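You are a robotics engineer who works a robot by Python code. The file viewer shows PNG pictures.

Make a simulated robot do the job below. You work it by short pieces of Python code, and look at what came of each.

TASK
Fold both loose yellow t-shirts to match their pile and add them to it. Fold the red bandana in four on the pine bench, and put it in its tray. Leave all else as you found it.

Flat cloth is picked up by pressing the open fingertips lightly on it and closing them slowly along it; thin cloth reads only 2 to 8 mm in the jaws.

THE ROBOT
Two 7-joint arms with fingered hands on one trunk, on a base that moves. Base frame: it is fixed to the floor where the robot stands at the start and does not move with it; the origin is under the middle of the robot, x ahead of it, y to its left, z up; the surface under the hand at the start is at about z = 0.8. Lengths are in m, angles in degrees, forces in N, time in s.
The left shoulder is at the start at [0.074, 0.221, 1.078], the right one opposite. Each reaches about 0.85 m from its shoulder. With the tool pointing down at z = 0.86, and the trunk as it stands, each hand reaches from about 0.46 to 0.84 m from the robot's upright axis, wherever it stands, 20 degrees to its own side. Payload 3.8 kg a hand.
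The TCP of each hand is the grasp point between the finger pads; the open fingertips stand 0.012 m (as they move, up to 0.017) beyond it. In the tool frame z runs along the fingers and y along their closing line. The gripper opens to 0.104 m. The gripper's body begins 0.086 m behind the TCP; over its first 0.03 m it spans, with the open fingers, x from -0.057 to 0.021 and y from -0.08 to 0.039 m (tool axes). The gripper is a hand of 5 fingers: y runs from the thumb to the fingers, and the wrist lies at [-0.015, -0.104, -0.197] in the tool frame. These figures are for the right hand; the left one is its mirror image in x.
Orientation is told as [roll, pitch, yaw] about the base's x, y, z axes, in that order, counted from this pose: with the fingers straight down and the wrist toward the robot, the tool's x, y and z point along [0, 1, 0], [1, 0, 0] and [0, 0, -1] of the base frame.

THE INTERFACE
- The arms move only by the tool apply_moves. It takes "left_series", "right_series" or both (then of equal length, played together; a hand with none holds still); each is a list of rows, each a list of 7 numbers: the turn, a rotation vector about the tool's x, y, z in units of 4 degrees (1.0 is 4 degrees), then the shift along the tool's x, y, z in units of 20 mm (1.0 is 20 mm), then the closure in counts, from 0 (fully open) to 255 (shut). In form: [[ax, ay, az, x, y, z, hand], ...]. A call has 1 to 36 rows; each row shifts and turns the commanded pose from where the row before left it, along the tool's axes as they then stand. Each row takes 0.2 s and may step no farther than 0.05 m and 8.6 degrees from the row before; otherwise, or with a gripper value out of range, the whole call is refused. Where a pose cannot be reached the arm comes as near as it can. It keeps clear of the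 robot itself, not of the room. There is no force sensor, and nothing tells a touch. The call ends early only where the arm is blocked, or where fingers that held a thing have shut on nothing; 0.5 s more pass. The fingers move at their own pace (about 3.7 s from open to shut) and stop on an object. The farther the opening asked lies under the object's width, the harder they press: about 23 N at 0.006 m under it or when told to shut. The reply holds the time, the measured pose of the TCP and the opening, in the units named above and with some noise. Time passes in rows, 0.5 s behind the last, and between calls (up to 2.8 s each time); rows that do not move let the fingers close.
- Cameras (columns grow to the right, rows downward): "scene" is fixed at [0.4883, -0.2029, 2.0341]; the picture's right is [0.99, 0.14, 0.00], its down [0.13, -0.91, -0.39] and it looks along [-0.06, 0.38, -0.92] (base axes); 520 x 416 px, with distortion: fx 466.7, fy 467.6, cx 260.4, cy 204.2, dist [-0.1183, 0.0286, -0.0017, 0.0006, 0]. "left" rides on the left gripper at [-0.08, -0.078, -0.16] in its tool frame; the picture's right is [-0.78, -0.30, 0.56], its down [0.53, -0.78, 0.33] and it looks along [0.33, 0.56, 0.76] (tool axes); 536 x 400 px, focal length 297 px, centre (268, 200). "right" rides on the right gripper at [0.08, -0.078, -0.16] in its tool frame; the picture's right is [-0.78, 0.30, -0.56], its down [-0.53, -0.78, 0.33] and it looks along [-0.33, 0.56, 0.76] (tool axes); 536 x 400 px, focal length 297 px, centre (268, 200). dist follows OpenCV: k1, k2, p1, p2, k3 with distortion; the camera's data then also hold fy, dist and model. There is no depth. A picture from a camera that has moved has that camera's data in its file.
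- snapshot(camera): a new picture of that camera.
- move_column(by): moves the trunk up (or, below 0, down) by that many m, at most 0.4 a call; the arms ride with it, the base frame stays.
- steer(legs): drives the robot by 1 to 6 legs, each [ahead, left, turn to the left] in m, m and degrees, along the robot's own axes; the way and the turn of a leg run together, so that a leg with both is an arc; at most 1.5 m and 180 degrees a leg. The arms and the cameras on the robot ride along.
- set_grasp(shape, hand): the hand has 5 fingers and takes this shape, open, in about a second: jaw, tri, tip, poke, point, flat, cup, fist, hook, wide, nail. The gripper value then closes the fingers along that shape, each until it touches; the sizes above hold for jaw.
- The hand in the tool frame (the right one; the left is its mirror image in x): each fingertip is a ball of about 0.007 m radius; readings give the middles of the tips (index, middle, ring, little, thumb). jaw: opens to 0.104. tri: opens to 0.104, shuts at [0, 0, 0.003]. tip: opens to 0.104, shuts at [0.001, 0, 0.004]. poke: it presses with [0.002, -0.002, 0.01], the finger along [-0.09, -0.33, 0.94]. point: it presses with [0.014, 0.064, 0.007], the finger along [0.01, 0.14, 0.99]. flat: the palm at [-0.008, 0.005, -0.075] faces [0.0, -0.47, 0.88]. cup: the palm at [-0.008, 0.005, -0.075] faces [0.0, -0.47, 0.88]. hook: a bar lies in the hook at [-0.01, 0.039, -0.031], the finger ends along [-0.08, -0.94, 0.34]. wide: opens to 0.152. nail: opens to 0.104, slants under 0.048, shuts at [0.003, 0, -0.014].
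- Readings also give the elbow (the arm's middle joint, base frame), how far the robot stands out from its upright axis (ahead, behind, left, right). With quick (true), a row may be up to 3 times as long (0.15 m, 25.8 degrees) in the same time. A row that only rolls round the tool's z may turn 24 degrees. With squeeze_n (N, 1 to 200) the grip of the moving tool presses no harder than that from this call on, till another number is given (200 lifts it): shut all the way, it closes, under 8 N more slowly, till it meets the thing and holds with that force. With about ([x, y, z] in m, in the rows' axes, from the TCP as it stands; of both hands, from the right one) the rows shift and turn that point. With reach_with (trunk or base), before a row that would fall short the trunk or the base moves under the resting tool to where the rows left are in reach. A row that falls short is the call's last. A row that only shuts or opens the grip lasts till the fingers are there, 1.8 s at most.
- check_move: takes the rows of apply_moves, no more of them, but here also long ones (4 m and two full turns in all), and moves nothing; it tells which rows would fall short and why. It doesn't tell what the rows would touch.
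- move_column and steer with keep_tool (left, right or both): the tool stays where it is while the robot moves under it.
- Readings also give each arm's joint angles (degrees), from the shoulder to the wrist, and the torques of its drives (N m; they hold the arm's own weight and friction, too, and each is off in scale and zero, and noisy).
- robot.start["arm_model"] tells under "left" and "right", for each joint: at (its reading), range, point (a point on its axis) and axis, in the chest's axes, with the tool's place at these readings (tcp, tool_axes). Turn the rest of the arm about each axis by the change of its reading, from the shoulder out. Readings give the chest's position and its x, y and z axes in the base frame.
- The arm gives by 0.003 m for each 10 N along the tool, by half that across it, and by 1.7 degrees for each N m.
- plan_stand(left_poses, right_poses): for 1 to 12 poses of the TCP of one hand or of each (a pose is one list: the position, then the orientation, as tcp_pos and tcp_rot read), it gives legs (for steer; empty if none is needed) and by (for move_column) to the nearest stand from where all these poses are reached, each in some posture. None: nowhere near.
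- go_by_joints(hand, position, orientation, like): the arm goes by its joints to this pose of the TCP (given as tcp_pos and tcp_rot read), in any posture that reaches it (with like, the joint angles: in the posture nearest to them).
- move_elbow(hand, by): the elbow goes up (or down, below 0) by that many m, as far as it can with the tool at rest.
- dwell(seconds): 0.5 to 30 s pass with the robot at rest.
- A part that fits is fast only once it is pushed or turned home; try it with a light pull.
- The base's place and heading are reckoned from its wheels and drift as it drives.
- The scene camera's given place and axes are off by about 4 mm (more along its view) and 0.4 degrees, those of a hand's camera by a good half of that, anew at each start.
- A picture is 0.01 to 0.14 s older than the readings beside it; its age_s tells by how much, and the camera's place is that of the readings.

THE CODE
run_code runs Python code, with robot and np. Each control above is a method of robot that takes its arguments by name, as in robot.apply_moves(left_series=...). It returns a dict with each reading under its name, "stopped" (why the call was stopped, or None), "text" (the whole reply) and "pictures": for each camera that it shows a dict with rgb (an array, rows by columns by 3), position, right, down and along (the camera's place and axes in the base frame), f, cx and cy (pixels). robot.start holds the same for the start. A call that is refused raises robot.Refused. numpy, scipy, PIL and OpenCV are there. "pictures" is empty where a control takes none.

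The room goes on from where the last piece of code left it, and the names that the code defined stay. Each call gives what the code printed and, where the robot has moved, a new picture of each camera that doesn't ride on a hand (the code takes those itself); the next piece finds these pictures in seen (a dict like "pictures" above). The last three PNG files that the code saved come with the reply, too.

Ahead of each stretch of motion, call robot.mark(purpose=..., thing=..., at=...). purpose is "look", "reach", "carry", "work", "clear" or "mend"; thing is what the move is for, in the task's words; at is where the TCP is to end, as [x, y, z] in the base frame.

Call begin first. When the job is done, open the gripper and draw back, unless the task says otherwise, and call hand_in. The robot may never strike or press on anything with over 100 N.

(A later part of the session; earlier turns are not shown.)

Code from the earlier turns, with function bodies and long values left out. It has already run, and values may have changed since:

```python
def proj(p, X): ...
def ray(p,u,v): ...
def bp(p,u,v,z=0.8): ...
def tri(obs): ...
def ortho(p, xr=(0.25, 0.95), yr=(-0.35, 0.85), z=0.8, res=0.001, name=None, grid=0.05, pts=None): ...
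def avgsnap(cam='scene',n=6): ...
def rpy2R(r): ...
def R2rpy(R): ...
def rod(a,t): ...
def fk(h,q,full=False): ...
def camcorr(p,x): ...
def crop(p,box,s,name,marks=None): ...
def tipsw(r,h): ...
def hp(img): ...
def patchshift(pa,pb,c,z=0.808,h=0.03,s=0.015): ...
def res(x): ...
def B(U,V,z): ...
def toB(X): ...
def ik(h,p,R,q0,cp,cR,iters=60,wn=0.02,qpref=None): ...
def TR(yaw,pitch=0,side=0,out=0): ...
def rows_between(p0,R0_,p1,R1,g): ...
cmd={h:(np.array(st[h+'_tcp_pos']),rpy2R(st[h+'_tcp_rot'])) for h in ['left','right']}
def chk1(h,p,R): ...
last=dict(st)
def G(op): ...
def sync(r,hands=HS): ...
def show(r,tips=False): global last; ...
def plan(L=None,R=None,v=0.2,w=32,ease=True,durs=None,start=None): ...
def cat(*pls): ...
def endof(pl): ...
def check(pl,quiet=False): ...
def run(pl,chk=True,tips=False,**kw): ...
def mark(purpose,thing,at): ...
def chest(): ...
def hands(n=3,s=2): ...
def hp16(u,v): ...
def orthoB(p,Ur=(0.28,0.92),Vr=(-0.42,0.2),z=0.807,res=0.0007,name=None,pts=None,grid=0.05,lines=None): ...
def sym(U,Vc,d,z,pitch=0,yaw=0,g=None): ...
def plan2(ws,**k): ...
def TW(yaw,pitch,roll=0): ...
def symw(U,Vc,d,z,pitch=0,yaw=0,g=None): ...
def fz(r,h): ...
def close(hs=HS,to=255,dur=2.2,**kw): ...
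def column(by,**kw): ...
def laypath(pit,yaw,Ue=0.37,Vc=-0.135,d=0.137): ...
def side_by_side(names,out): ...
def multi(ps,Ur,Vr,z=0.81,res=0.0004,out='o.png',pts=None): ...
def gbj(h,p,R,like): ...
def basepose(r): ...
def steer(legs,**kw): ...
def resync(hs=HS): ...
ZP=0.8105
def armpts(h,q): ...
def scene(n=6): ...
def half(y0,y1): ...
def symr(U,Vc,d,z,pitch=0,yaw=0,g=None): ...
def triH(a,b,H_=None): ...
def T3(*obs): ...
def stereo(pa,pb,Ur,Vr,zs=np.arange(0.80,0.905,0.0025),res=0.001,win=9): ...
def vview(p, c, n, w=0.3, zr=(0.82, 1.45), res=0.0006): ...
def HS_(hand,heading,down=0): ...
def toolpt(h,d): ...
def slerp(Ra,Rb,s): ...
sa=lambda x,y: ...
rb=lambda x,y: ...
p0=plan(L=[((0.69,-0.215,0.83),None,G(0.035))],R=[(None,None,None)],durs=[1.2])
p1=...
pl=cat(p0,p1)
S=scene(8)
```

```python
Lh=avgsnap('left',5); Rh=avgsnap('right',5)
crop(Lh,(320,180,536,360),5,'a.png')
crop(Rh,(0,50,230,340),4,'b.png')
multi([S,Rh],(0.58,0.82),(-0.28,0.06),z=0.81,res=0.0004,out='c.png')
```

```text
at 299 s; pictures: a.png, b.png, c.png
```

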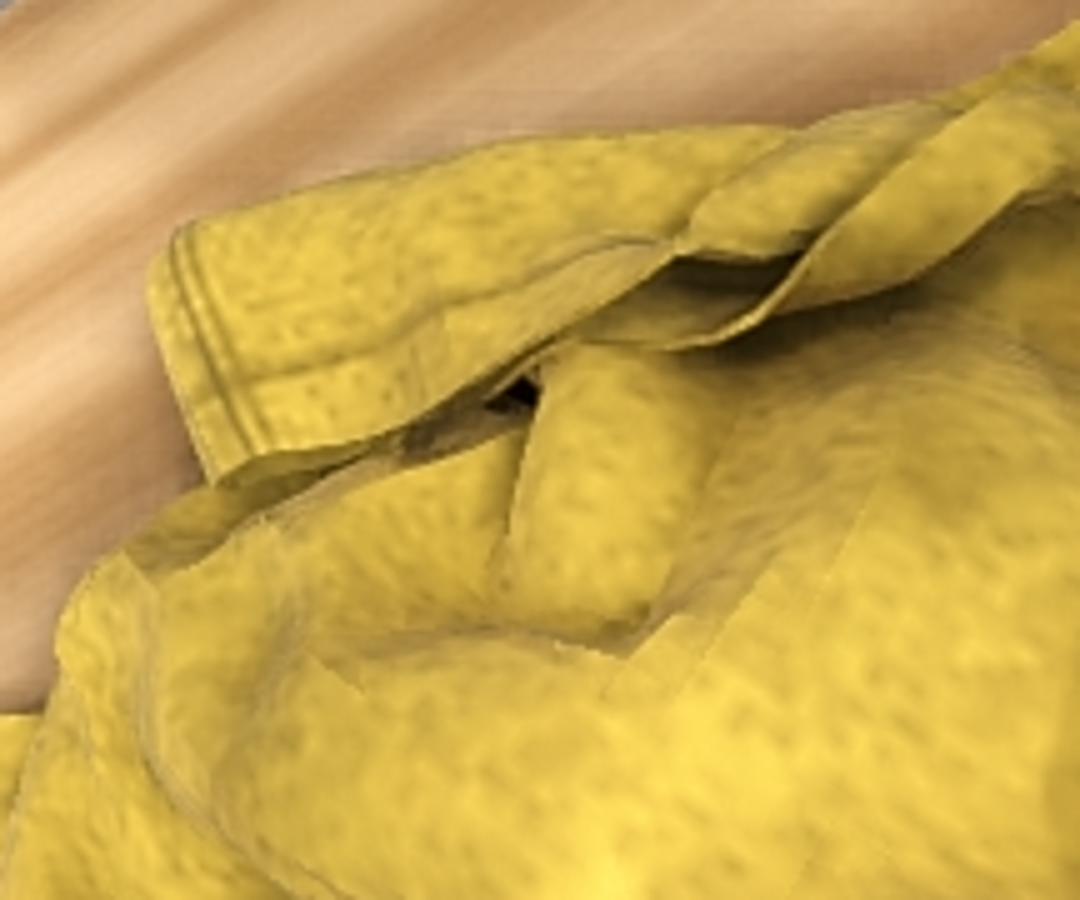

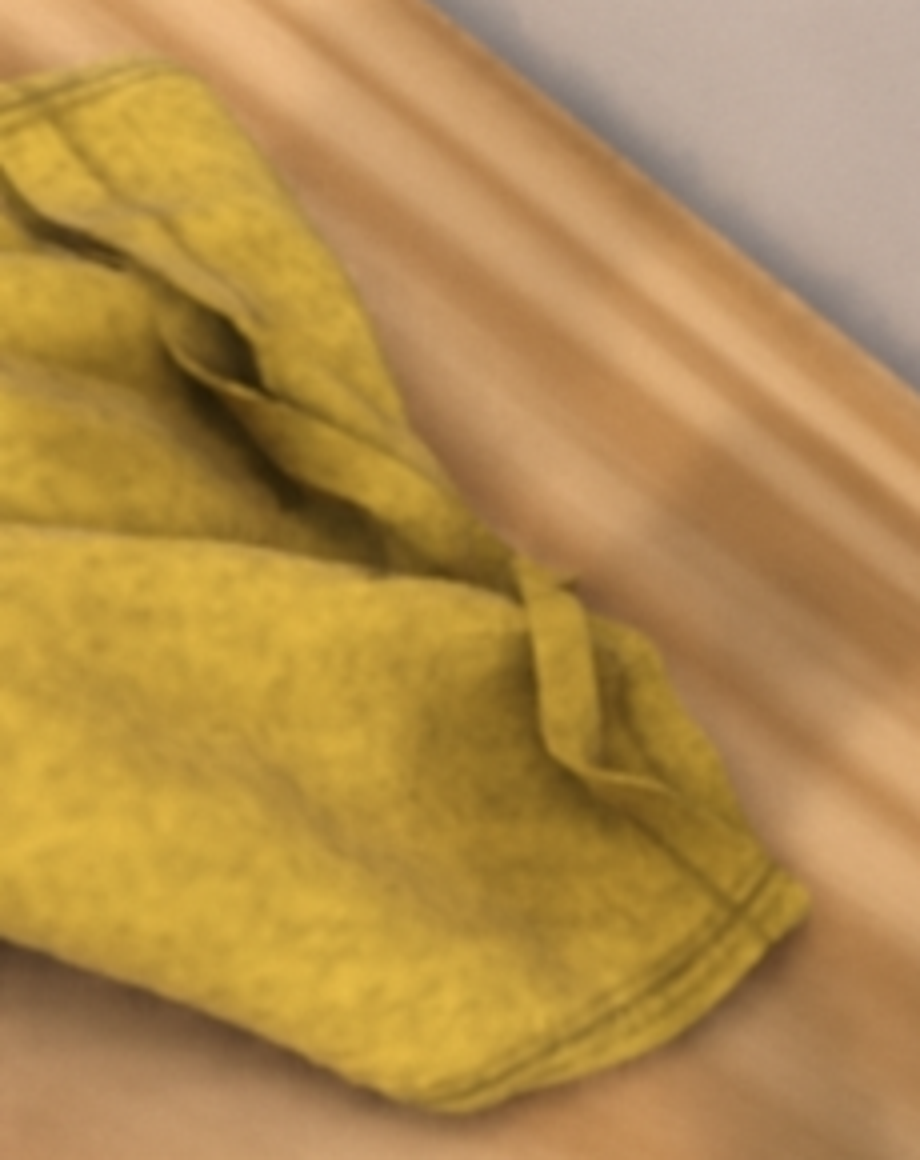

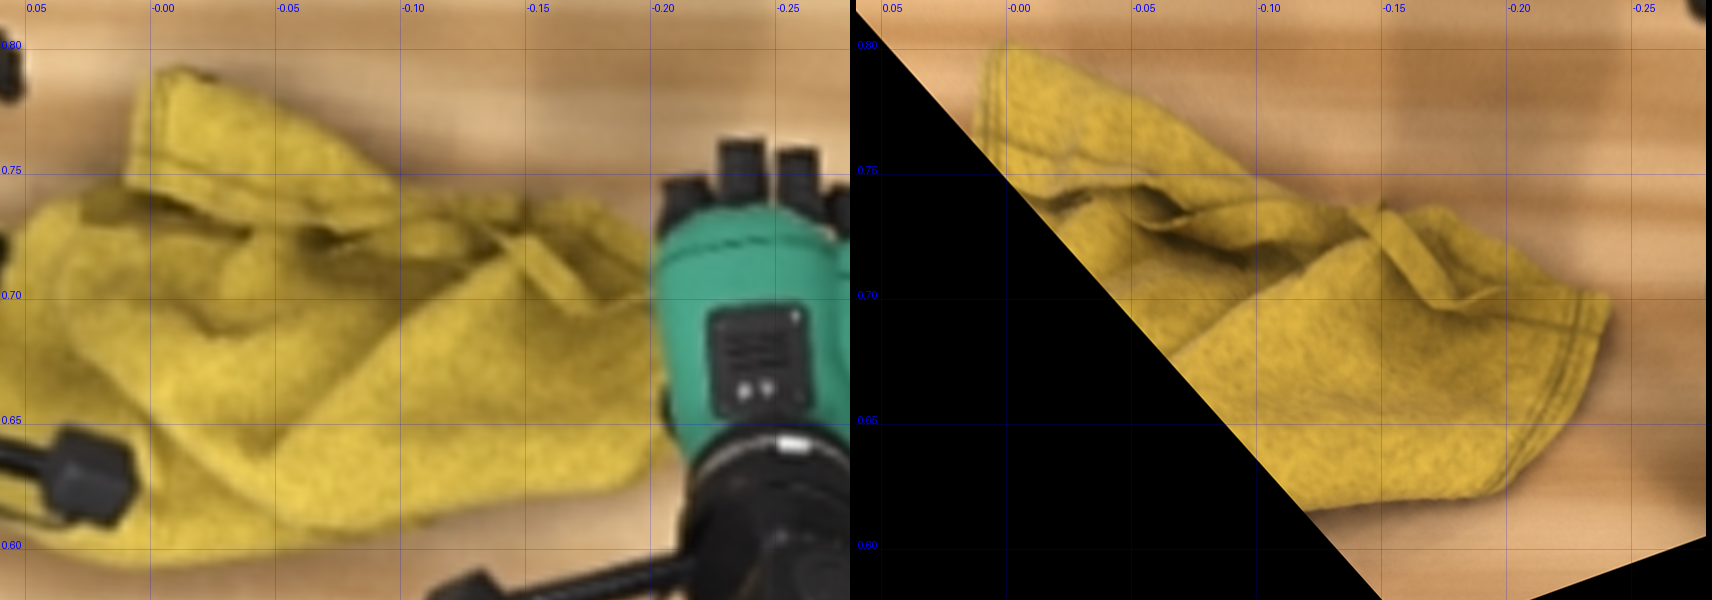

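```python
la=lambda x,y:(Lh,320+x/5,180+y/5)
rb=lambda x,y:(Rh,x/4,50+y/4)
crop(S,(345,255,395,320),16,'a.png')
print('seam x hem stitch',T3(la(215,388),rb(45,110)))
print('upper hem kink',T3(la(675,250),rb(255,345)))
print('lower hem',T3(la(690,350),rb(180,365)))
print('roll end',T3(la(185,228),rb(165,62)))
print('bulge',T3(la(540,370),rb(125,265)))
```

```text
seam x hem stitch (array([ 0.743, -0.014,  0.838]), [(np.float64(0.3), np.float64(0.7)), (np.float64(0.9), np.float64(-0.3))])
upper hem kink (array([ 0.713, -0.08 ,  0.852]), [(np.float64(0.4), np.float64(0.9)), (np.float64(0.8), np.float64(-0.4))])
lower hem (array([ 0.703, -0.073,  0.847]), [(np.float64(0.2), np.float64(0.3)), (np.float64(0.3), np.float64(-0.1))])
roll end (array([ 0.758, -0.026,  0.857]), [(np.float64(1.0), np.float64(2.3)), (np.float64(2.4), np.float64(-1.3))])
bulge (array([ 0.709, -0.057,  0.854]), [(np.float64(-0.3), np.float64(-0.8)), (np.float64(-0.8), np.float64(0.4))])
at 299 s; pictures: a.png
```

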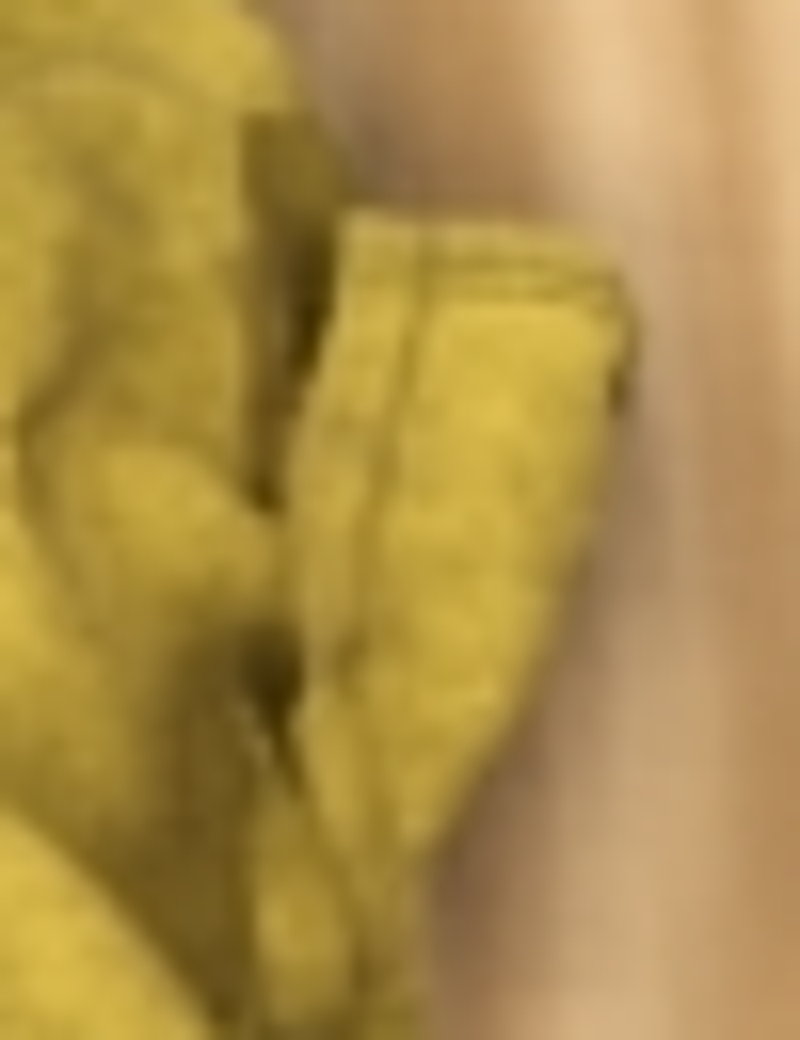

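```python
sa=lambda x,y:(S,345+x/16-0.5,255+y/16-0.5)
la=lambda x,y:(Lh,320+x/5-0.5,180+y/5-0.5)
print('B',T3(sa(343,210),la(213,485)))
print('seam x stitch',T3(sa(425,275),la(215,388)))
print('roll',T3(sa(615,285),la(185,228)))
print('bulge corner',T3(sa(245,118),la(122,552)))
print('bulge2',T3(sa(275,520),la(545,360)))
print('kink',T3(sa(300,700),la(675,250)))
for z in (0.802,0.81,0.82): print(z,toB(bp(Rh,808/4-0.5,50+900/4-0.5,z)))
print(robot.start.keys())
```

```text
B (array([0.74 , 0.003, 0.822]), [(np.float64(-0.2), np.float64(2.0)), (np.float64(-6.1), np.float64(1.5))])
seam x stitch (array([ 0.751, -0.009,  0.83 ]), [(np.float64(-0.2), np.float64(1.4)), (np.float64(-4.3), np.float64(1.0))])
roll (array([ 0.779, -0.017,  0.839]), [(np.float64(-0.5), np.float64(2.7)), (np.float64(-7.6), np.float64(1.7))])
bulge corner (array([0.72 , 0.014, 0.852]), [(np.float64(0.1), np.float64(1.4)), (np.float64(-4.2), np.float64(2.0))])
bulge2 (array([ 0.713, -0.054,  0.855]), [(np.float64(-1.1), np.float64(1.6)), (np.float64(-8.2), np.float64(-1.3))])
kink (array([ 0.717, -0.079,  0.851]), [(np.float64(-0.4), np.float64(0.5)), (np.float64(-2.9), np.float64(-0.6))])
0.802 [ 0.70511039 -0.24308818  0.802     ]
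0.81 [ 0.70046927 -0.24085945  0.81      ]
0.82 [ 0.69466787 -0.23807354  0.82      ]
dict_keys(['stopped', 'text', 't', 'left_tcp_pos', 'left_tcp_rot', 'left_finger_gap', 'left_shape', 'left_fingertips', 'left_joint angles', 'left_joint torques', 'left_elbow', 'right_tcp_pos', 'right_tcp_rot', 'right_finger_gap', 'right_shape', 'right_fingertips', 'right_joint angles', 'right_joint torques', 'right_elbow', 'trunk travel left (down, up)', 'robot x, y, heading', 'stands out', 'chest position', 'chest axes', 'pictures', 'arm_model'])
at 299 s; pictures: none, as the robot has not moved
```

```python
for yaw,pit in [(-50,35),(-60,35),(-70,35),(-60,20),(-70,20),(-80,20),(-60,45),(-70,50)]:
    pl=plan(L=[((0.745,0.02,0.88),TW(yaw,pit),None),((0.751,-0.02,0.836),TW(yaw,pit),None)])
    print(yaw,pit,end=' '); check(pl)
print(last['stands out'] if 'stands out' in last else last.keys())
```

```text
-50 35 check 14 rows: every row is in reach
-60 35 check 17 rows: every row is in reach
-70 35 check 19 rows: left hand would fall short: row 16, 17, 18 (row 16: the arm is stretched; short by 0.004 m and 0.0 degrees; the last pose is in reach with the trunk moved by -0.1 m; with reach_with the robot looks for a place from which the rows are in reach)
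-60 20 check 16 rows: every row is in reach
-70 20 check 18 rows: left hand would fall short: row 15, 16, 18 (row 15: the arm is stretched; short by 0.011 m and 0.0 degrees; the last pose is in reach with the trunk moved by -0.15 m; with reach_with the robot looks for a place from which the rows are in reach)
-80 20 check 21 rows: left hand would fall short: row 14, 15, 16, 17, 18, 19, 20 (row 14: the arm is stretched; short by 0.005 m and 2.0 degrees; the last pose is in reach with the trunk moved by -0.1 m; with reach_with the robot looks for a place from which the rows are in reach)
-60 45 check 18 rows: every row is in reach
-70 50 check 20 rows: left hand would fall short: row 16, 17, 18, 19 (row 16: the arm is stretched; short by 0.007 m and 1.0 degrees; the last pose is in reach with the trunk moved by -0.1 m; with reach_with the robot looks for a place from which the rows are in reach)
[0.77, 0.34, 0.44, 0.48]
at 299 s; pictures: scene
```

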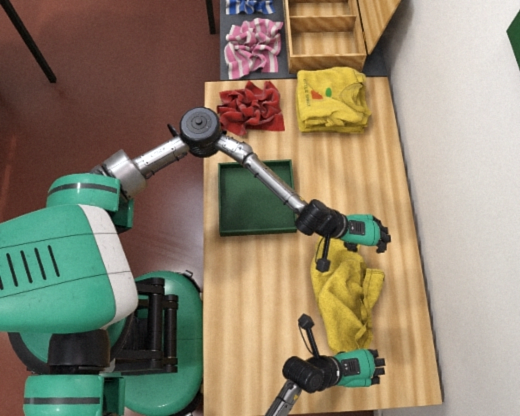

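```python
mark('reach','hem corners of the second yellow t-shirt',(0.751,-0.02,0.836))
pl=plan(L=[((0.738,0.012,0.885),TW(-60,35),G(0.05))],R=[((0.683,-0.222,0.865),TW(0,6),G(0.032))])
r=run(pl)
L2=avgsnap('left',5); R2=avgsnap('right',5)
crop(L2,(200,170,480,400),4,'a.png')
crop(R2,(100,150,380,380),4,'b.png')
```

```text
t 301.5 stopped None chest [0.0586, -0.0862, 1.0881] base [0.027, -0.0939, 10.6]
  left B [0.7378 0.0115 0.8852] err mm [-0.2 -0.5  0.2] deg [-0.2 -0.2  0.1] gap 0.0486 q [79.9, 31.5, -60.0, 52.6, 128.3, -47.8, -70.9] tq [17.56, 1.91, 5.79, 3.59, 0.68, 0.4, 0.22]
  right B [ 0.6834 -0.2215  0.8648] err mm [ 0.4  0.5 -0.2] deg [-0.3  0.2 -0.4] gap 0.033 q [104.8, 37.6, -97.5, 88.7, 53.9, -58.9, 63.3] tq [15.83, -0.64, 6.01, 0.93, -0.81, 0.48, 0.03]
at 301 s; pictures: scene, a.png, b.png
```

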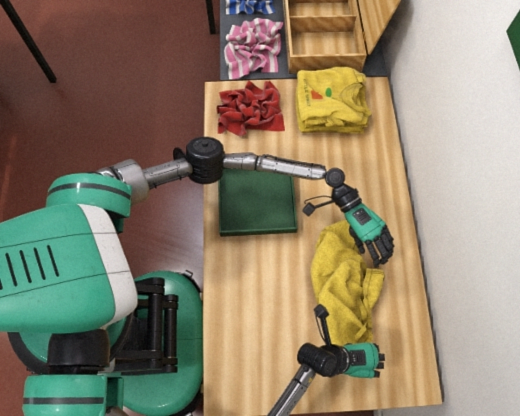

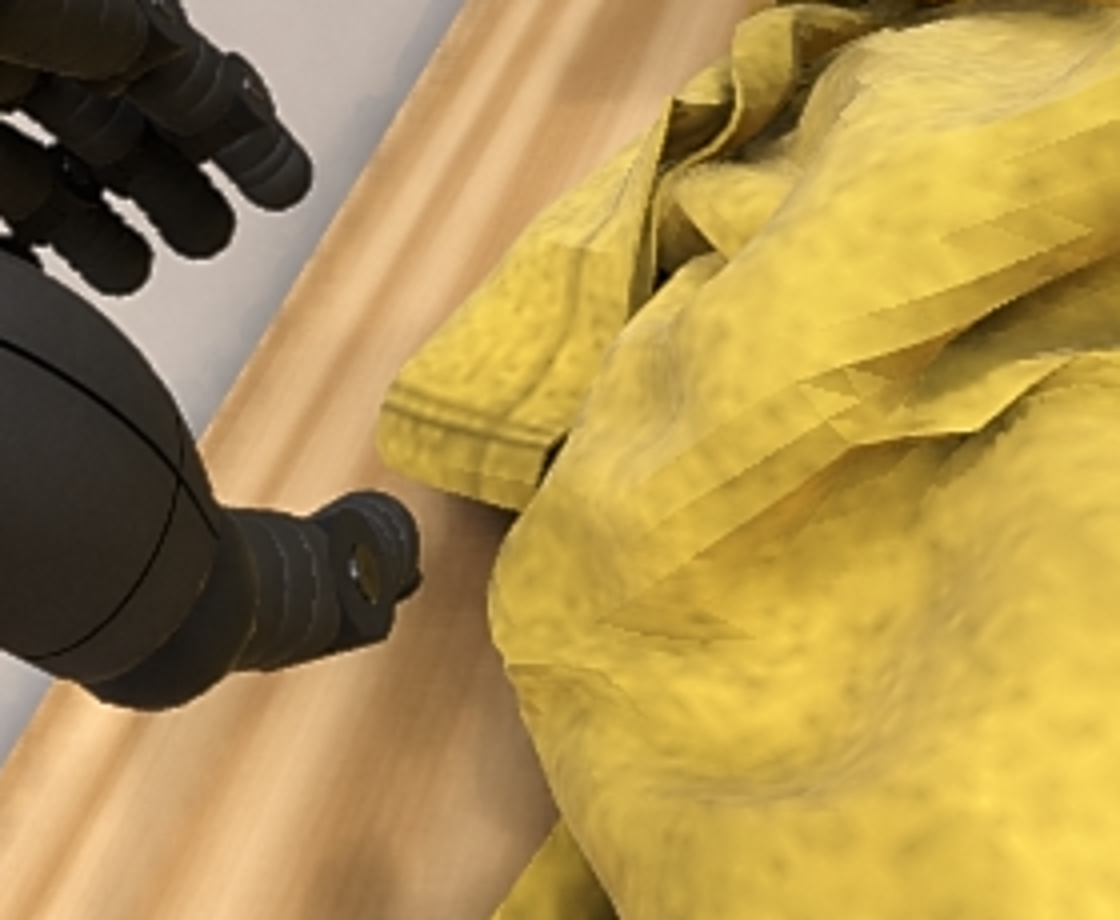

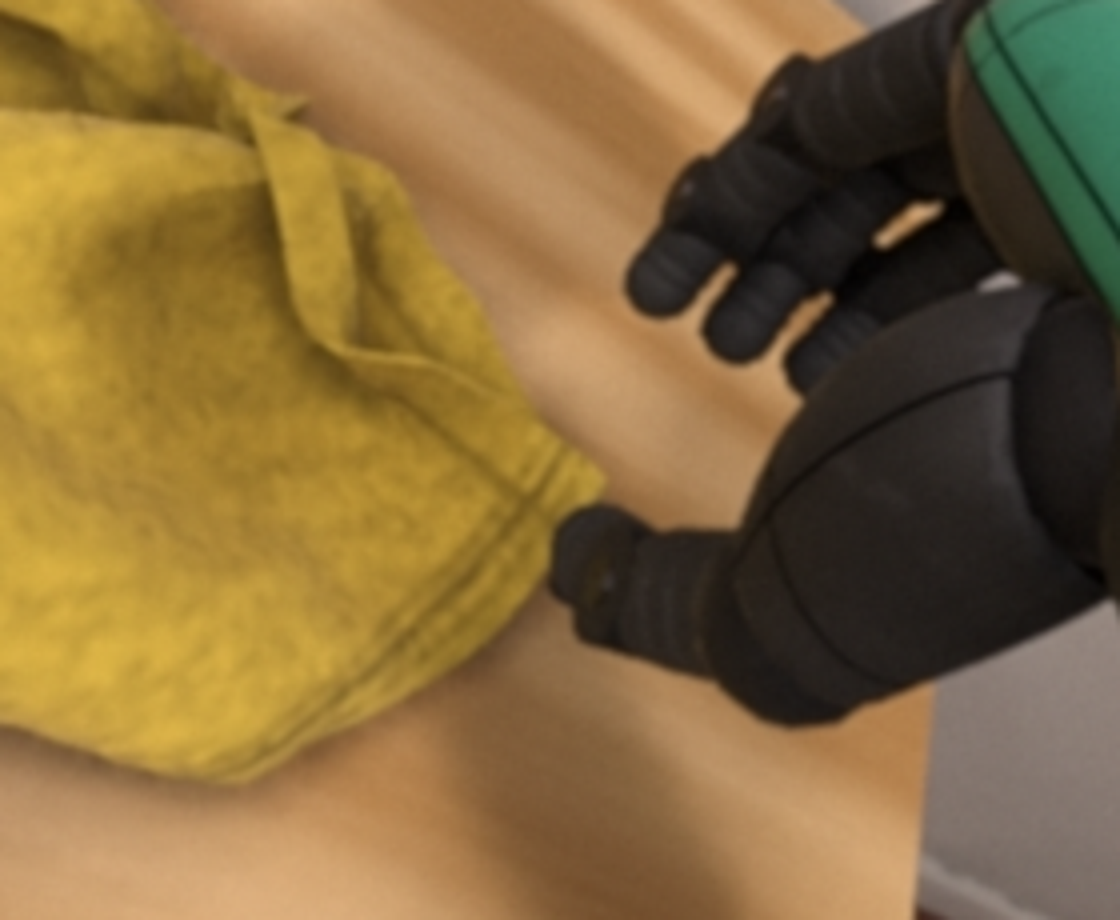

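```python
l2=lambda x,y:(L2,200+x/4-0.5,170+y/4-0.5)
r2=lambda x,y:(R2,100+x/4-0.5,150+y/4-0.5)
rb=lambda x,y:(Rh,x/4-0.5,50+y/4-0.5)
print('seam x stitch',T3(la(215,388),l2(492,430)))
print('B',T3(la(213,485),l2(525,514)))
print('seam edge at stitch',T3(la(175,392),l2(478,500)))
print('roll',T3(la(185,228),l2(390,395)))
print('kink',T3(la(675,250),l2(670,100)))
print('A',T3(rb(808,898),r2(606,475)))
print('A stitch',T3(rb(735,912),r2(522,502)))
print('A hem loop',T3(rb(585,770),r2(340,350)))
print('A roll',T3(rb(430,1100),r2(220,772)))
print(armpts('left',last['left_joint angles']))
```

```text
seam x stitch (array([ 0.748, -0.013,  0.833]), [(np.float64(0.3), np.float64(0.1)), (np.float64(-0.3), np.float64(0.0))])
B (array([ 0.74 , -0.001,  0.822]), [(np.float64(-1.4), np.float64(-1.1)), (np.float64(2.1), np.float64(0.1))])
seam edge at stitch (array([ 0.757, -0.005,  0.822]), [(np.float64(1.3), np.float64(0.9)), (np.float64(-1.7), np.float64(-0.1))])
roll (array([ 0.78 , -0.023,  0.834]), [(np.float64(-0.2), np.float64(-0.2)), (np.float64(0.3), np.float64(0.0))])
kink (array([ 0.717, -0.081,  0.85 ]), [(np.float64(-0.9), np.float64(-0.6)), (np.float64(0.9), np.float64(-0.0))])
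A (array([ 0.698, -0.239,  0.816]), [(np.float64(0.4), np.float64(-0.5)), (np.float64(-0.5), np.float64(0.6))])
A stitch (array([ 0.687, -0.225,  0.811]), [(np.float64(0.0), np.float64(-0.0)), (np.float64(-0.0), np.float64(0.1))])
A hem loop (array([ 0.691, -0.178,  0.822]), [(np.float64(-0.3), np.float64(0.2)), (np.float64(0.4), np.float64(-0.3))])
A roll (array([ 0.623, -0.191,  0.818]), [(np.float64(1.5), np.float64(-0.8)), (np.float64(-1.6), np.float64(1.1))])
[[0.081 0.125 1.08 ]
 [0.328 0.256 0.991]
 [0.652 0.192 0.987]]
at 301 s; pictures: none, as the robot has not moved
```

```python
pl=plan(L=[((0.749,-0.002,0.839),None,None),((0.752,-0.017,0.831),None,None)],R=[((0.685,-0.221,0.822),TW(0,3),None),((0.685,-0.221,ZP),TW(0,3),None)],v=0.08)
r=run(pl)
L3=avgsnap('left',3)
r=close()
L4=avgsnap('left',3); R4=avgsnap('right',3)
crop(L3,(200,170,420,360),4,'a.png')
crop(L4,(200,170,420,360),4,'b.png')
crop(R4,(130,150,380,360),4,'c.png')
```

```text
t 303.2 stopped None chest [0.0576, -0.0861, 1.0876] base [0.0269, -0.0939, 10.6]
  left B [ 0.7507 -0.016   0.833 ] err mm [-1.3  1.   2. ] deg [-0.1 -0.   0. ] gap 0.0484 q [77.6, 21.8, -57.4, 39.8, 128.0, -48.4, -79.5] tq [16.81, 0.82, 3.84, 3.91, 0.5, 0.19, 0.2]
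  right B [ 0.6851 -0.2199  0.8138] err mm [0.1 1.1 3.3] deg [-0.1  0.1 -0.1] gap 0.0332 q [100.9, 34.6, -99.6, 83.4, 54.1, -55.9, 63.0] tq [14.03, -0.67, 3.82, 0.98, -0.33, 0.15, -0.04]
t 306.9 stopped None chest [0.0586, -0.0861, 1.0874] base [0.027, -0.0939, 10.6]
  left B [ 0.7513 -0.017   0.831 ] err mm [-0.7  0.   0. ] deg [-0.2 -0.1  0. ] gap 0.0057 q [77.5, 21.7, -57.2, 39.8, 128.0, -48.3, -79.8] tq [17.61, 0.62, 4.75, 3.82, 0.77, 0.13, 0.16]
     tips [[-0.005, 0.0104, 0.0038], [0.0116, 0.0083, 0.0017], [0.028, 0.0048, -0.0001], [0.0431, 0.0067, -0.0124], [-0.0004, -0.003, 0.0003]]
  right B [ 0.6848 -0.2202  0.8108] err mm [-0.2  0.8  0.3] deg [-0.1  0.1 -0.1] gap 0.0057 q [100.8, 34.6, -99.7, 83.5, 53.7, -55.7, 63.3] tq [16.25, -0.5, 5.51, 0.95, -0.58, 0.32, -0.01]
     tips [[0.0078, 0.0099, 0.0041], [-0.0104, 0.0094, 0.003], [-0.027, 0.0063, 0.0004], [-0.0434, 0.0078, -0.0113], [0.0002, 0.0015, -0.0018]]
at 307 s; pictures: scene, a.png, b.png, c.png
```

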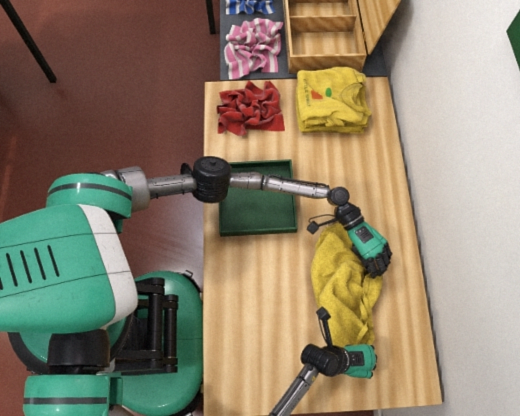

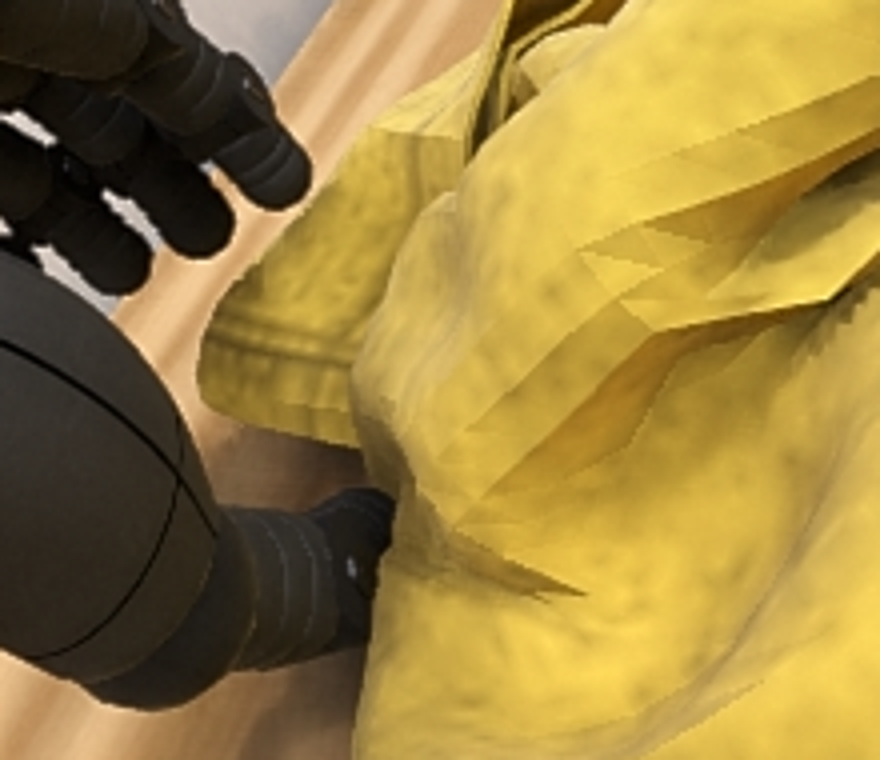

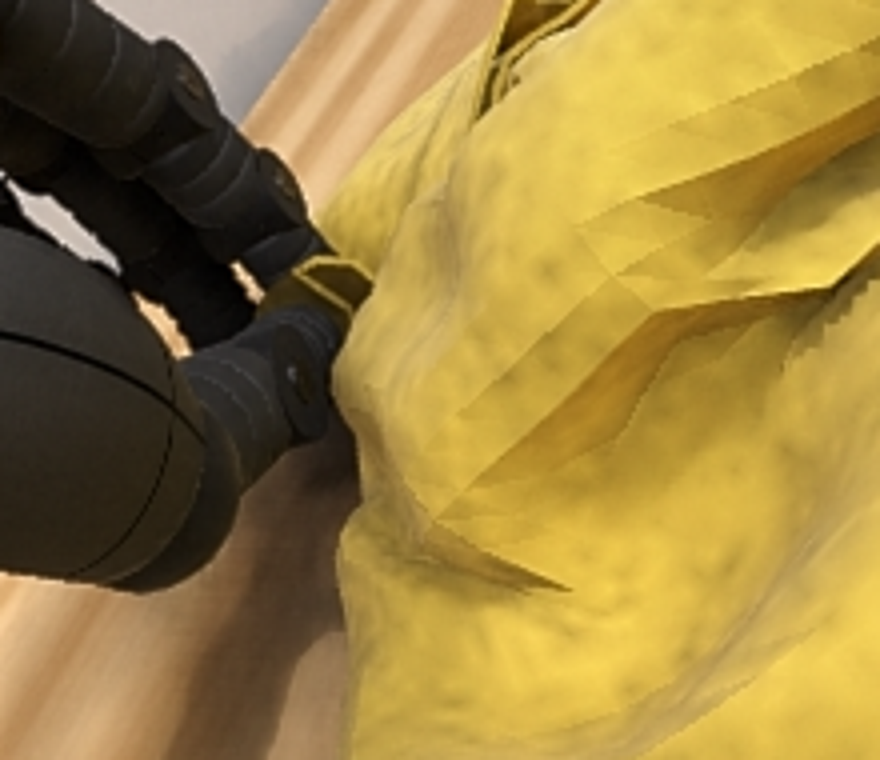

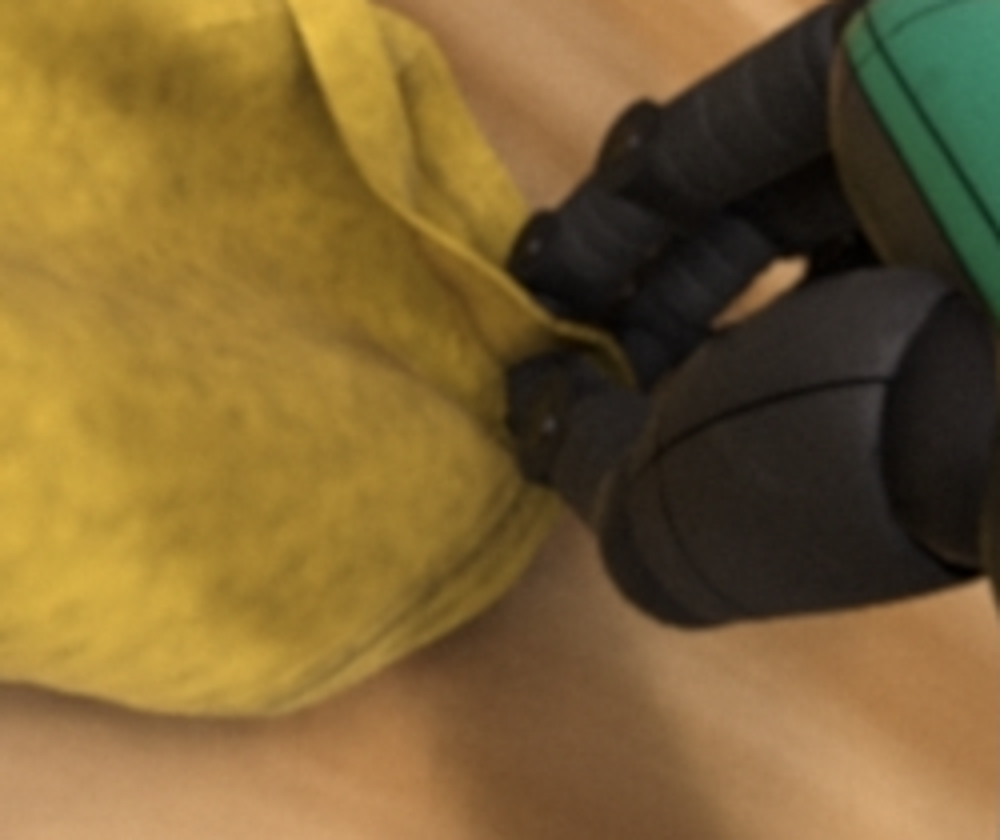

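```python
Vc=-0.115
def LR(U,d,z,pitch,yaw,g=None,Vc_=None):
    v=Vc if Vc_ is None else Vc_
    return ((U,v+d,z),TW(-yaw,pitch),g),((U,v-d,z),TW(yaw,pitch),g)
w1=(((0.735,-0.01,0.93),TW(-45,32),None),((0.69,-0.235,0.93),TW(12,14),None))
w2=LR(0.66,0.138,1.18,32,33)
w3=LR(0.45,0.143,1.31,35,42)
ws=[w1,w2,w3]
pl=plan(L=[w[0] for w in ws],R=[w[1] for w in ws],v=0.2)
check(pl)
w4=LR(0.31,0.143,1.25,30,48)
pl2=plan(L=[w[0] for w in ws+[w4]],R=[w[1] for w in ws+[w4]],v=0.2)
check(pl2)
```

```text
check 19 rows: every row is in reach
check 23 rows: every row is in reach
at 307 s; pictures: scene
```

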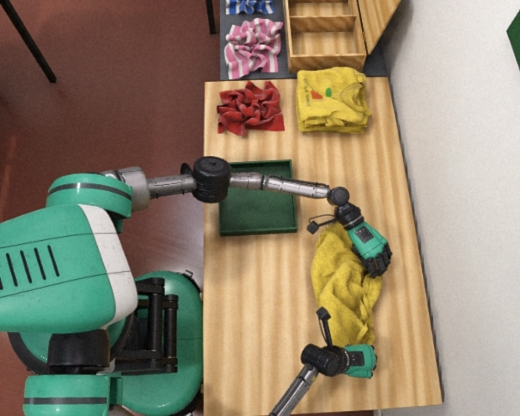

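```python
mark('work','second yellow t-shirt',(0.45,Vc,1.31))
r=run(pl)
S=scene(6)
crop(S,(150,130,460,416),3.5,'a.png')
H=hands()
for h in ('left','right'): print(armpts(h,last[h+'_joint angles']))
```

```text
t 311.4 stopped None chest [0.0585, -0.0862, 1.0877] base [0.027, -0.0939, 10.6]
  left B [0.4494 0.0283 1.3101] err mm [-0.6  0.3  0.1] deg [ 0.2  0.1 -0. ] gap 0.0 q [144.3, 64.6, -73.9, 109.3, 109.4, -62.0, 19.2] tq [7.85, -5.04, 4.84, -3.45, -0.32, 1.0, 0.12]
  right B [ 0.4495 -0.2591  1.3102] err mm [-0.5 -1.1  0.2] deg [-0.  -0.  -0.1] gap 0.0018 q [136.5, 68.1, -65.2, 107.7, 111.2, -65.7, 13.4] tq [8.35, -4.74, 3.07, -2.48, -0.33, 1.19, -0.02]
Traceback (most recent call last):
  File "code95", line 4, in <module>
    crop(S,(150,130,460,416),3.5,'a.png')
    ~~~~^^^^^^^^^^^^^^^^^^^^^^^^^^^^^^^^^
  File "code5", line 10, in crop
    im=Image.fromarray(p['rgb']).crop(box); im=im.resize((im.width*s,im.height*s),Image.BICUBIC)
                                               ~~~~~~~~~^^^^^^^^^^^^^^^^^^^^^^^^^^^^^^^^^^^^^^^^
TypeError: 'float' object cannot be interpreted as an integer
at 312 s; pictures: scene
```

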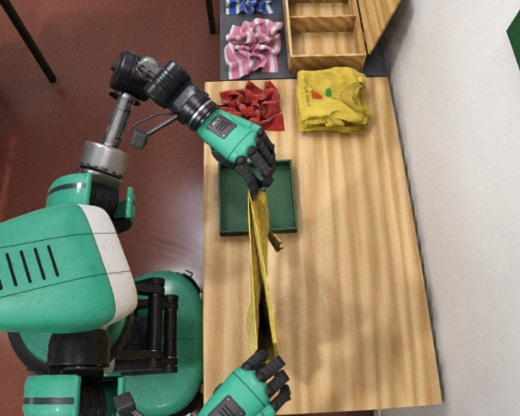

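```python
S=scene(8)
crop(S,(200,160,330,400),5,'a.png')
H=hands()
for h in ('left','right'): print(armpts(h,last[h+'_joint angles']))
```

```text
[[0.081 0.125 1.079]
 [0.189 0.377 1.185]
 [0.311 0.172 1.412]]
[[ 0.08  -0.317  1.079]
 [ 0.184 -0.578  1.164]
 [ 0.312 -0.403  1.411]]
at 316 s; pictures: a.png, hands.png
```

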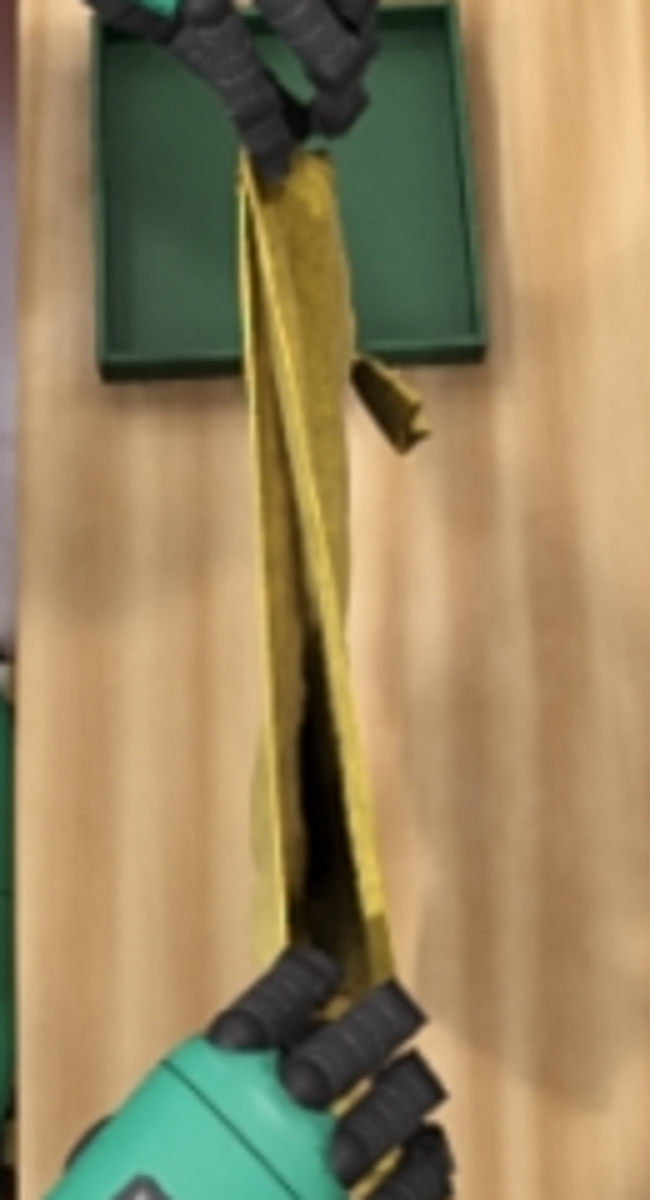

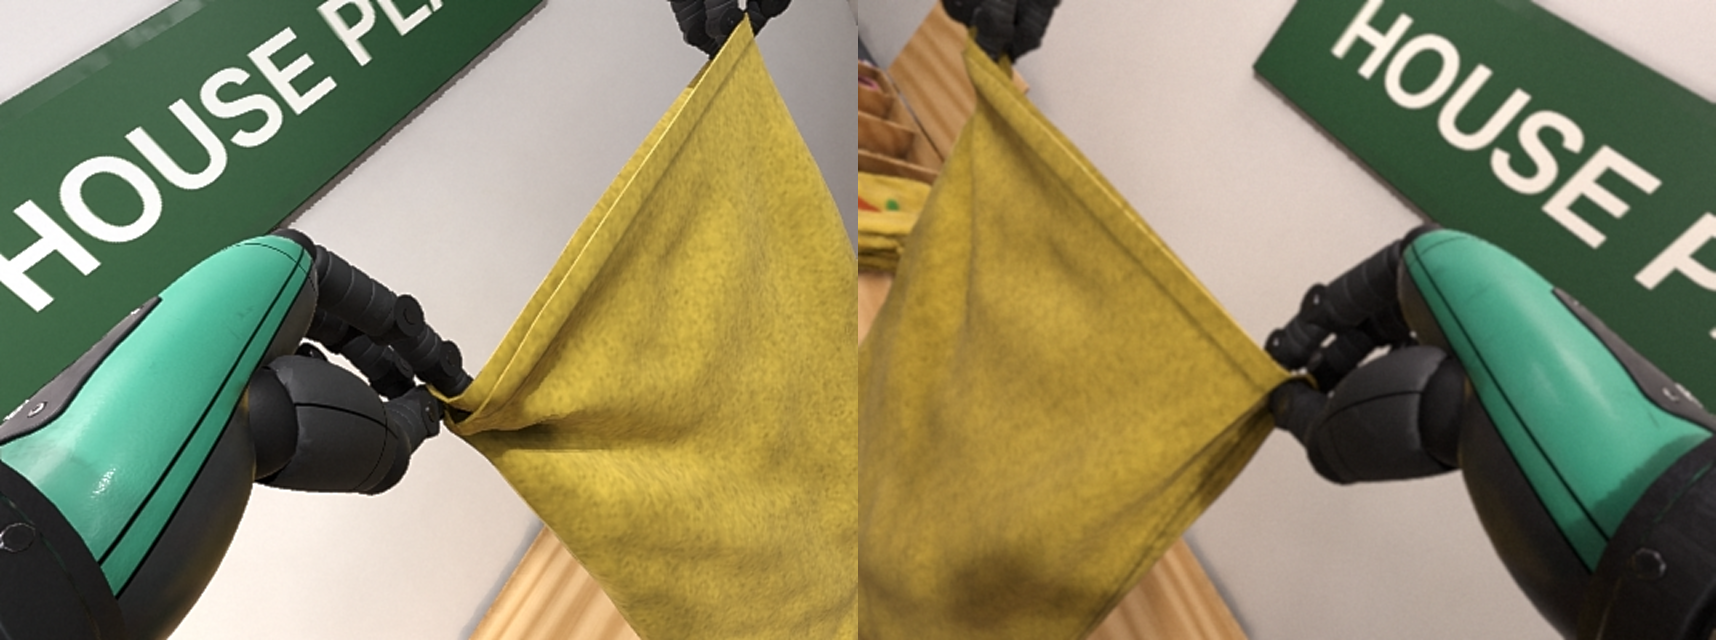

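```python
print({j:(d['range']) for j,d in enumerate(robot.start['arm_model']['left']['joints'])} if 'joints' in robot.start['arm_model']['left'] else robot.start['arm_model']['left'].keys())
w=LR(0.355,0.142,1.275,42,48)
pl=plan(L=[w[0]],R=[w[1]],v=0.12)
r=run(pl)
S=scene(6)
crop(S,(140,160,330,400),5,'a.png')
for h in ('left','right'): print(armpts(h,last[h+'_joint angles']))
```

```text
dict_keys(['at', 'range', 'point', 'axis', 'slides', 'tcp', 'tool_axes'])
t 317.5 stopped None chest [0.0584, -0.086, 1.0877] base [0.027, -0.0939, 10.6]
  left B [0.3543 0.0267 1.2748] err mm [-0.7 -0.3 -0.2] deg [ 0.1 -0.1  0. ] gap 0.0 q [141.6, 82.9, -66.0, 130.3, 118.3, -53.4, 20.3] tq [4.76, -5.57, 3.68, -4.19, -0.27, 0.98, 0.12]
  right B [ 0.3541 -0.2583  1.2738] err mm [-0.9 -1.3 -1.2] deg [ 0.1  0.  -0. ] gap 0.0018 q [132.6, 88.6, -57.7, 128.0, 124.9, -55.8, 11.0] tq [4.93, -4.78, 1.68, -3.57, -0.29, 1.2, 0.0]
[[0.081 0.126 1.079]
 [0.123 0.412 1.128]
 [0.225 0.193 1.352]]
[[ 0.08  -0.317  1.079]
 [ 0.099 -0.608  1.109]
 [ 0.225 -0.424  1.351]]
at 318 s; pictures: scene, a.png
```

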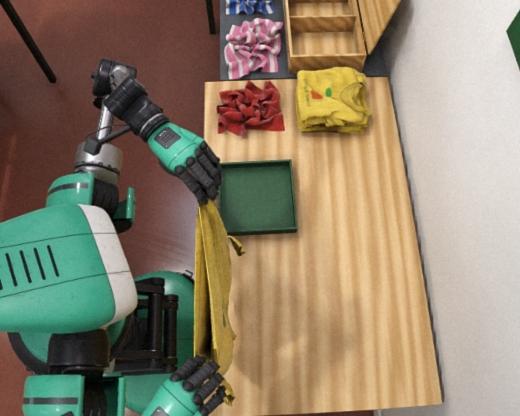

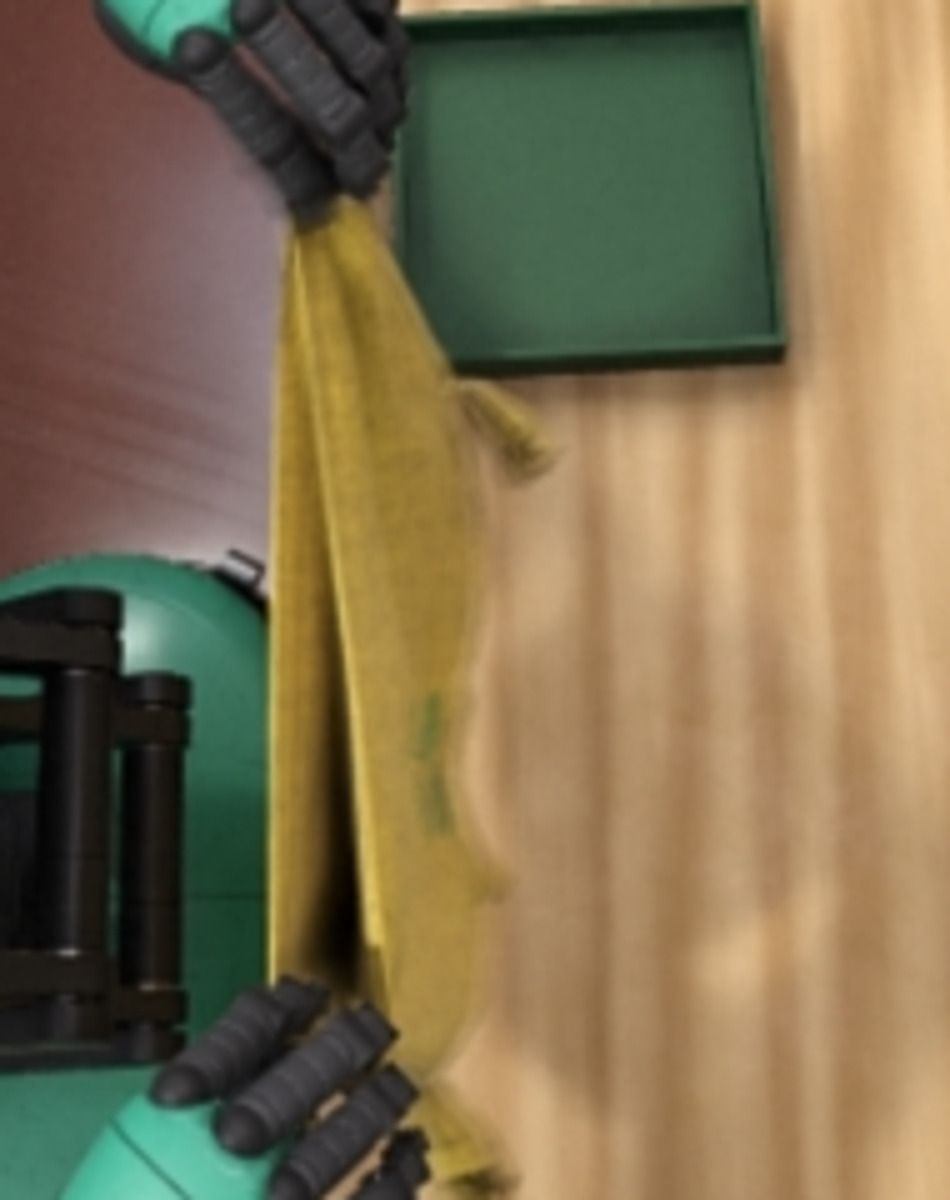

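```python
mark('work','second yellow t-shirt',(0.75,Vc,0.825))
r=steer([[-0.125,0,0]]); resync()
print(toB(cmd['left'][0]),toB(cmd['right'][0]))
S=scene(4)
crop(S,(100,160,330,416),4,'a.png')
ws=[LR(0.29,0.1425,1.19,36,42),LR(0.39,0.1425,1.07,32,32),LR(0.52,0.1425,0.935,28,18),LR(0.625,0.1425,0.835,25,8)]
pl=plan(L=[w[0] for w in ws],R=[w[1] for w in ws],v=0.16)
check(pl)
```

```text
t 320.4 stopped None chest [-0.0661, -0.1097, 1.0877] base [-0.0988, -0.1138, 10.4]
  left B [0.2283 0.0265 1.2746] err mm [ 0.1 -3.2 -0.4] deg [ 0.2 -0.1  0. ] gap 0.0002 q [141.6, 82.8, -66.0, 130.2, 118.3, -53.5, 20.2] tq [5.13, -5.33, 3.77, -4.24, -0.28, 1.07, 0.15]
  right B [ 0.2277 -0.2588  1.274 ] err mm [ 0.6 -4.5 -1. ] deg [ 0.1  0.  -0. ] gap 0.0018 q [132.6, 88.5, -57.7, 128.0, 124.9, -55.9, 11.0] tq [4.5, -4.71, 1.93, -3.46, -0.26, 1.27, 0.02]
base in bench frame [-0.1183 -0.0934  0.    ] -0.35999999999999943
resync left [-0.3 -3.6 -0.2] vs measured [-0.4 -0.5  0.2]
resync right [-0.3 -4.2 -0.8] vs measured [-0.9  0.3  0.2]
[0.22784233 0.02608556 1.27478644] [ 0.22681265 -0.25849053  1.27423041]
check 22 rows: every row is in reach
at 322 s; pictures: scene, a.png
```

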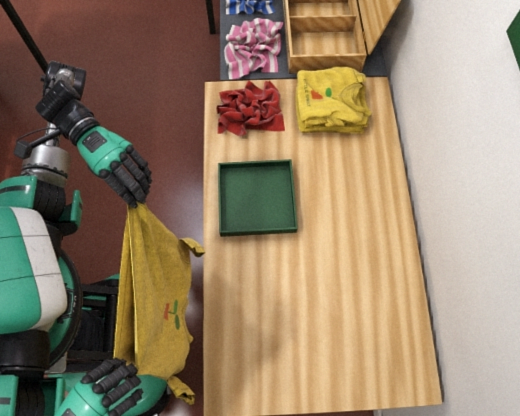

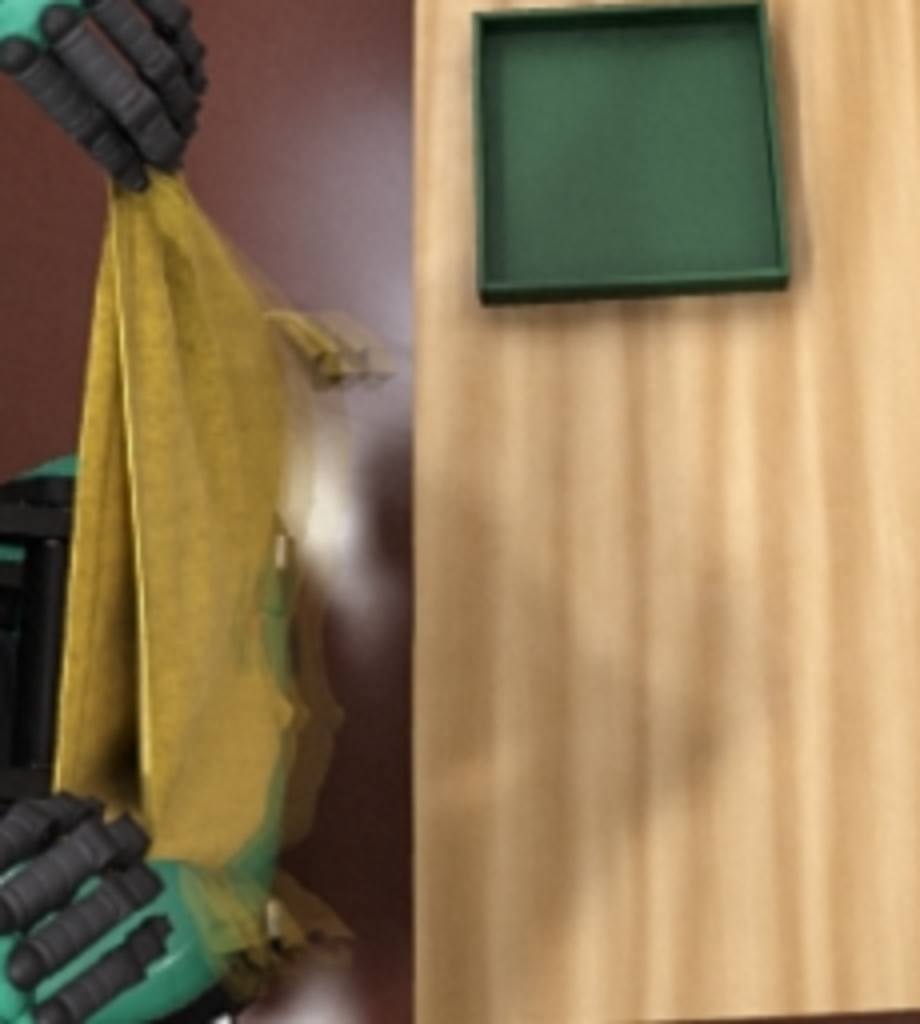

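```python
ws=[LR(0.258,0.1425,1.21,38,34),LR(0.315,0.1425,1.135,34,28),LR(0.41,0.1425,1.04,30,22),LR(0.52,0.1425,0.93,27,14),LR(0.622,0.1425,0.835,25,8)]
pl=plan(L=[w[0] for w in ws],R=[w[1] for w in ws],v=0.15)
r=run(pl)
S=scene(4)
crop(S,(150,190,400,416),4,'a.png')
H=hands()
```

```text
t 329.7 stopped None chest [-0.066, -0.1097, 1.0868] base [-0.0987, -0.1138, 10.4]
  left B [0.621  0.0276 0.8335] err mm [-1.   0.1 -1.5] deg [ 0.  -0.2  0.2] gap 0.0004 q [96.2, 37.0, -98.5, 81.9, 25.3, -37.9, 74.9] tq [15.96, 1.51, 8.14, 0.19, -0.72, -0.09, 0.17]
  right B [ 0.6214 -0.2576  0.8346] err mm [-0.6 -0.1 -0.4] deg [ 0.2 -0.1 -0. ] gap 0.0011 q [89.8, 41.3, -89.0, 82.1, 27.6, -36.7, 64.6] tq [15.97, 0.68, 6.32, 1.19, -0.81, 0.3, 0.0]
at 330 s; pictures: scene, a.png, hands.png
```

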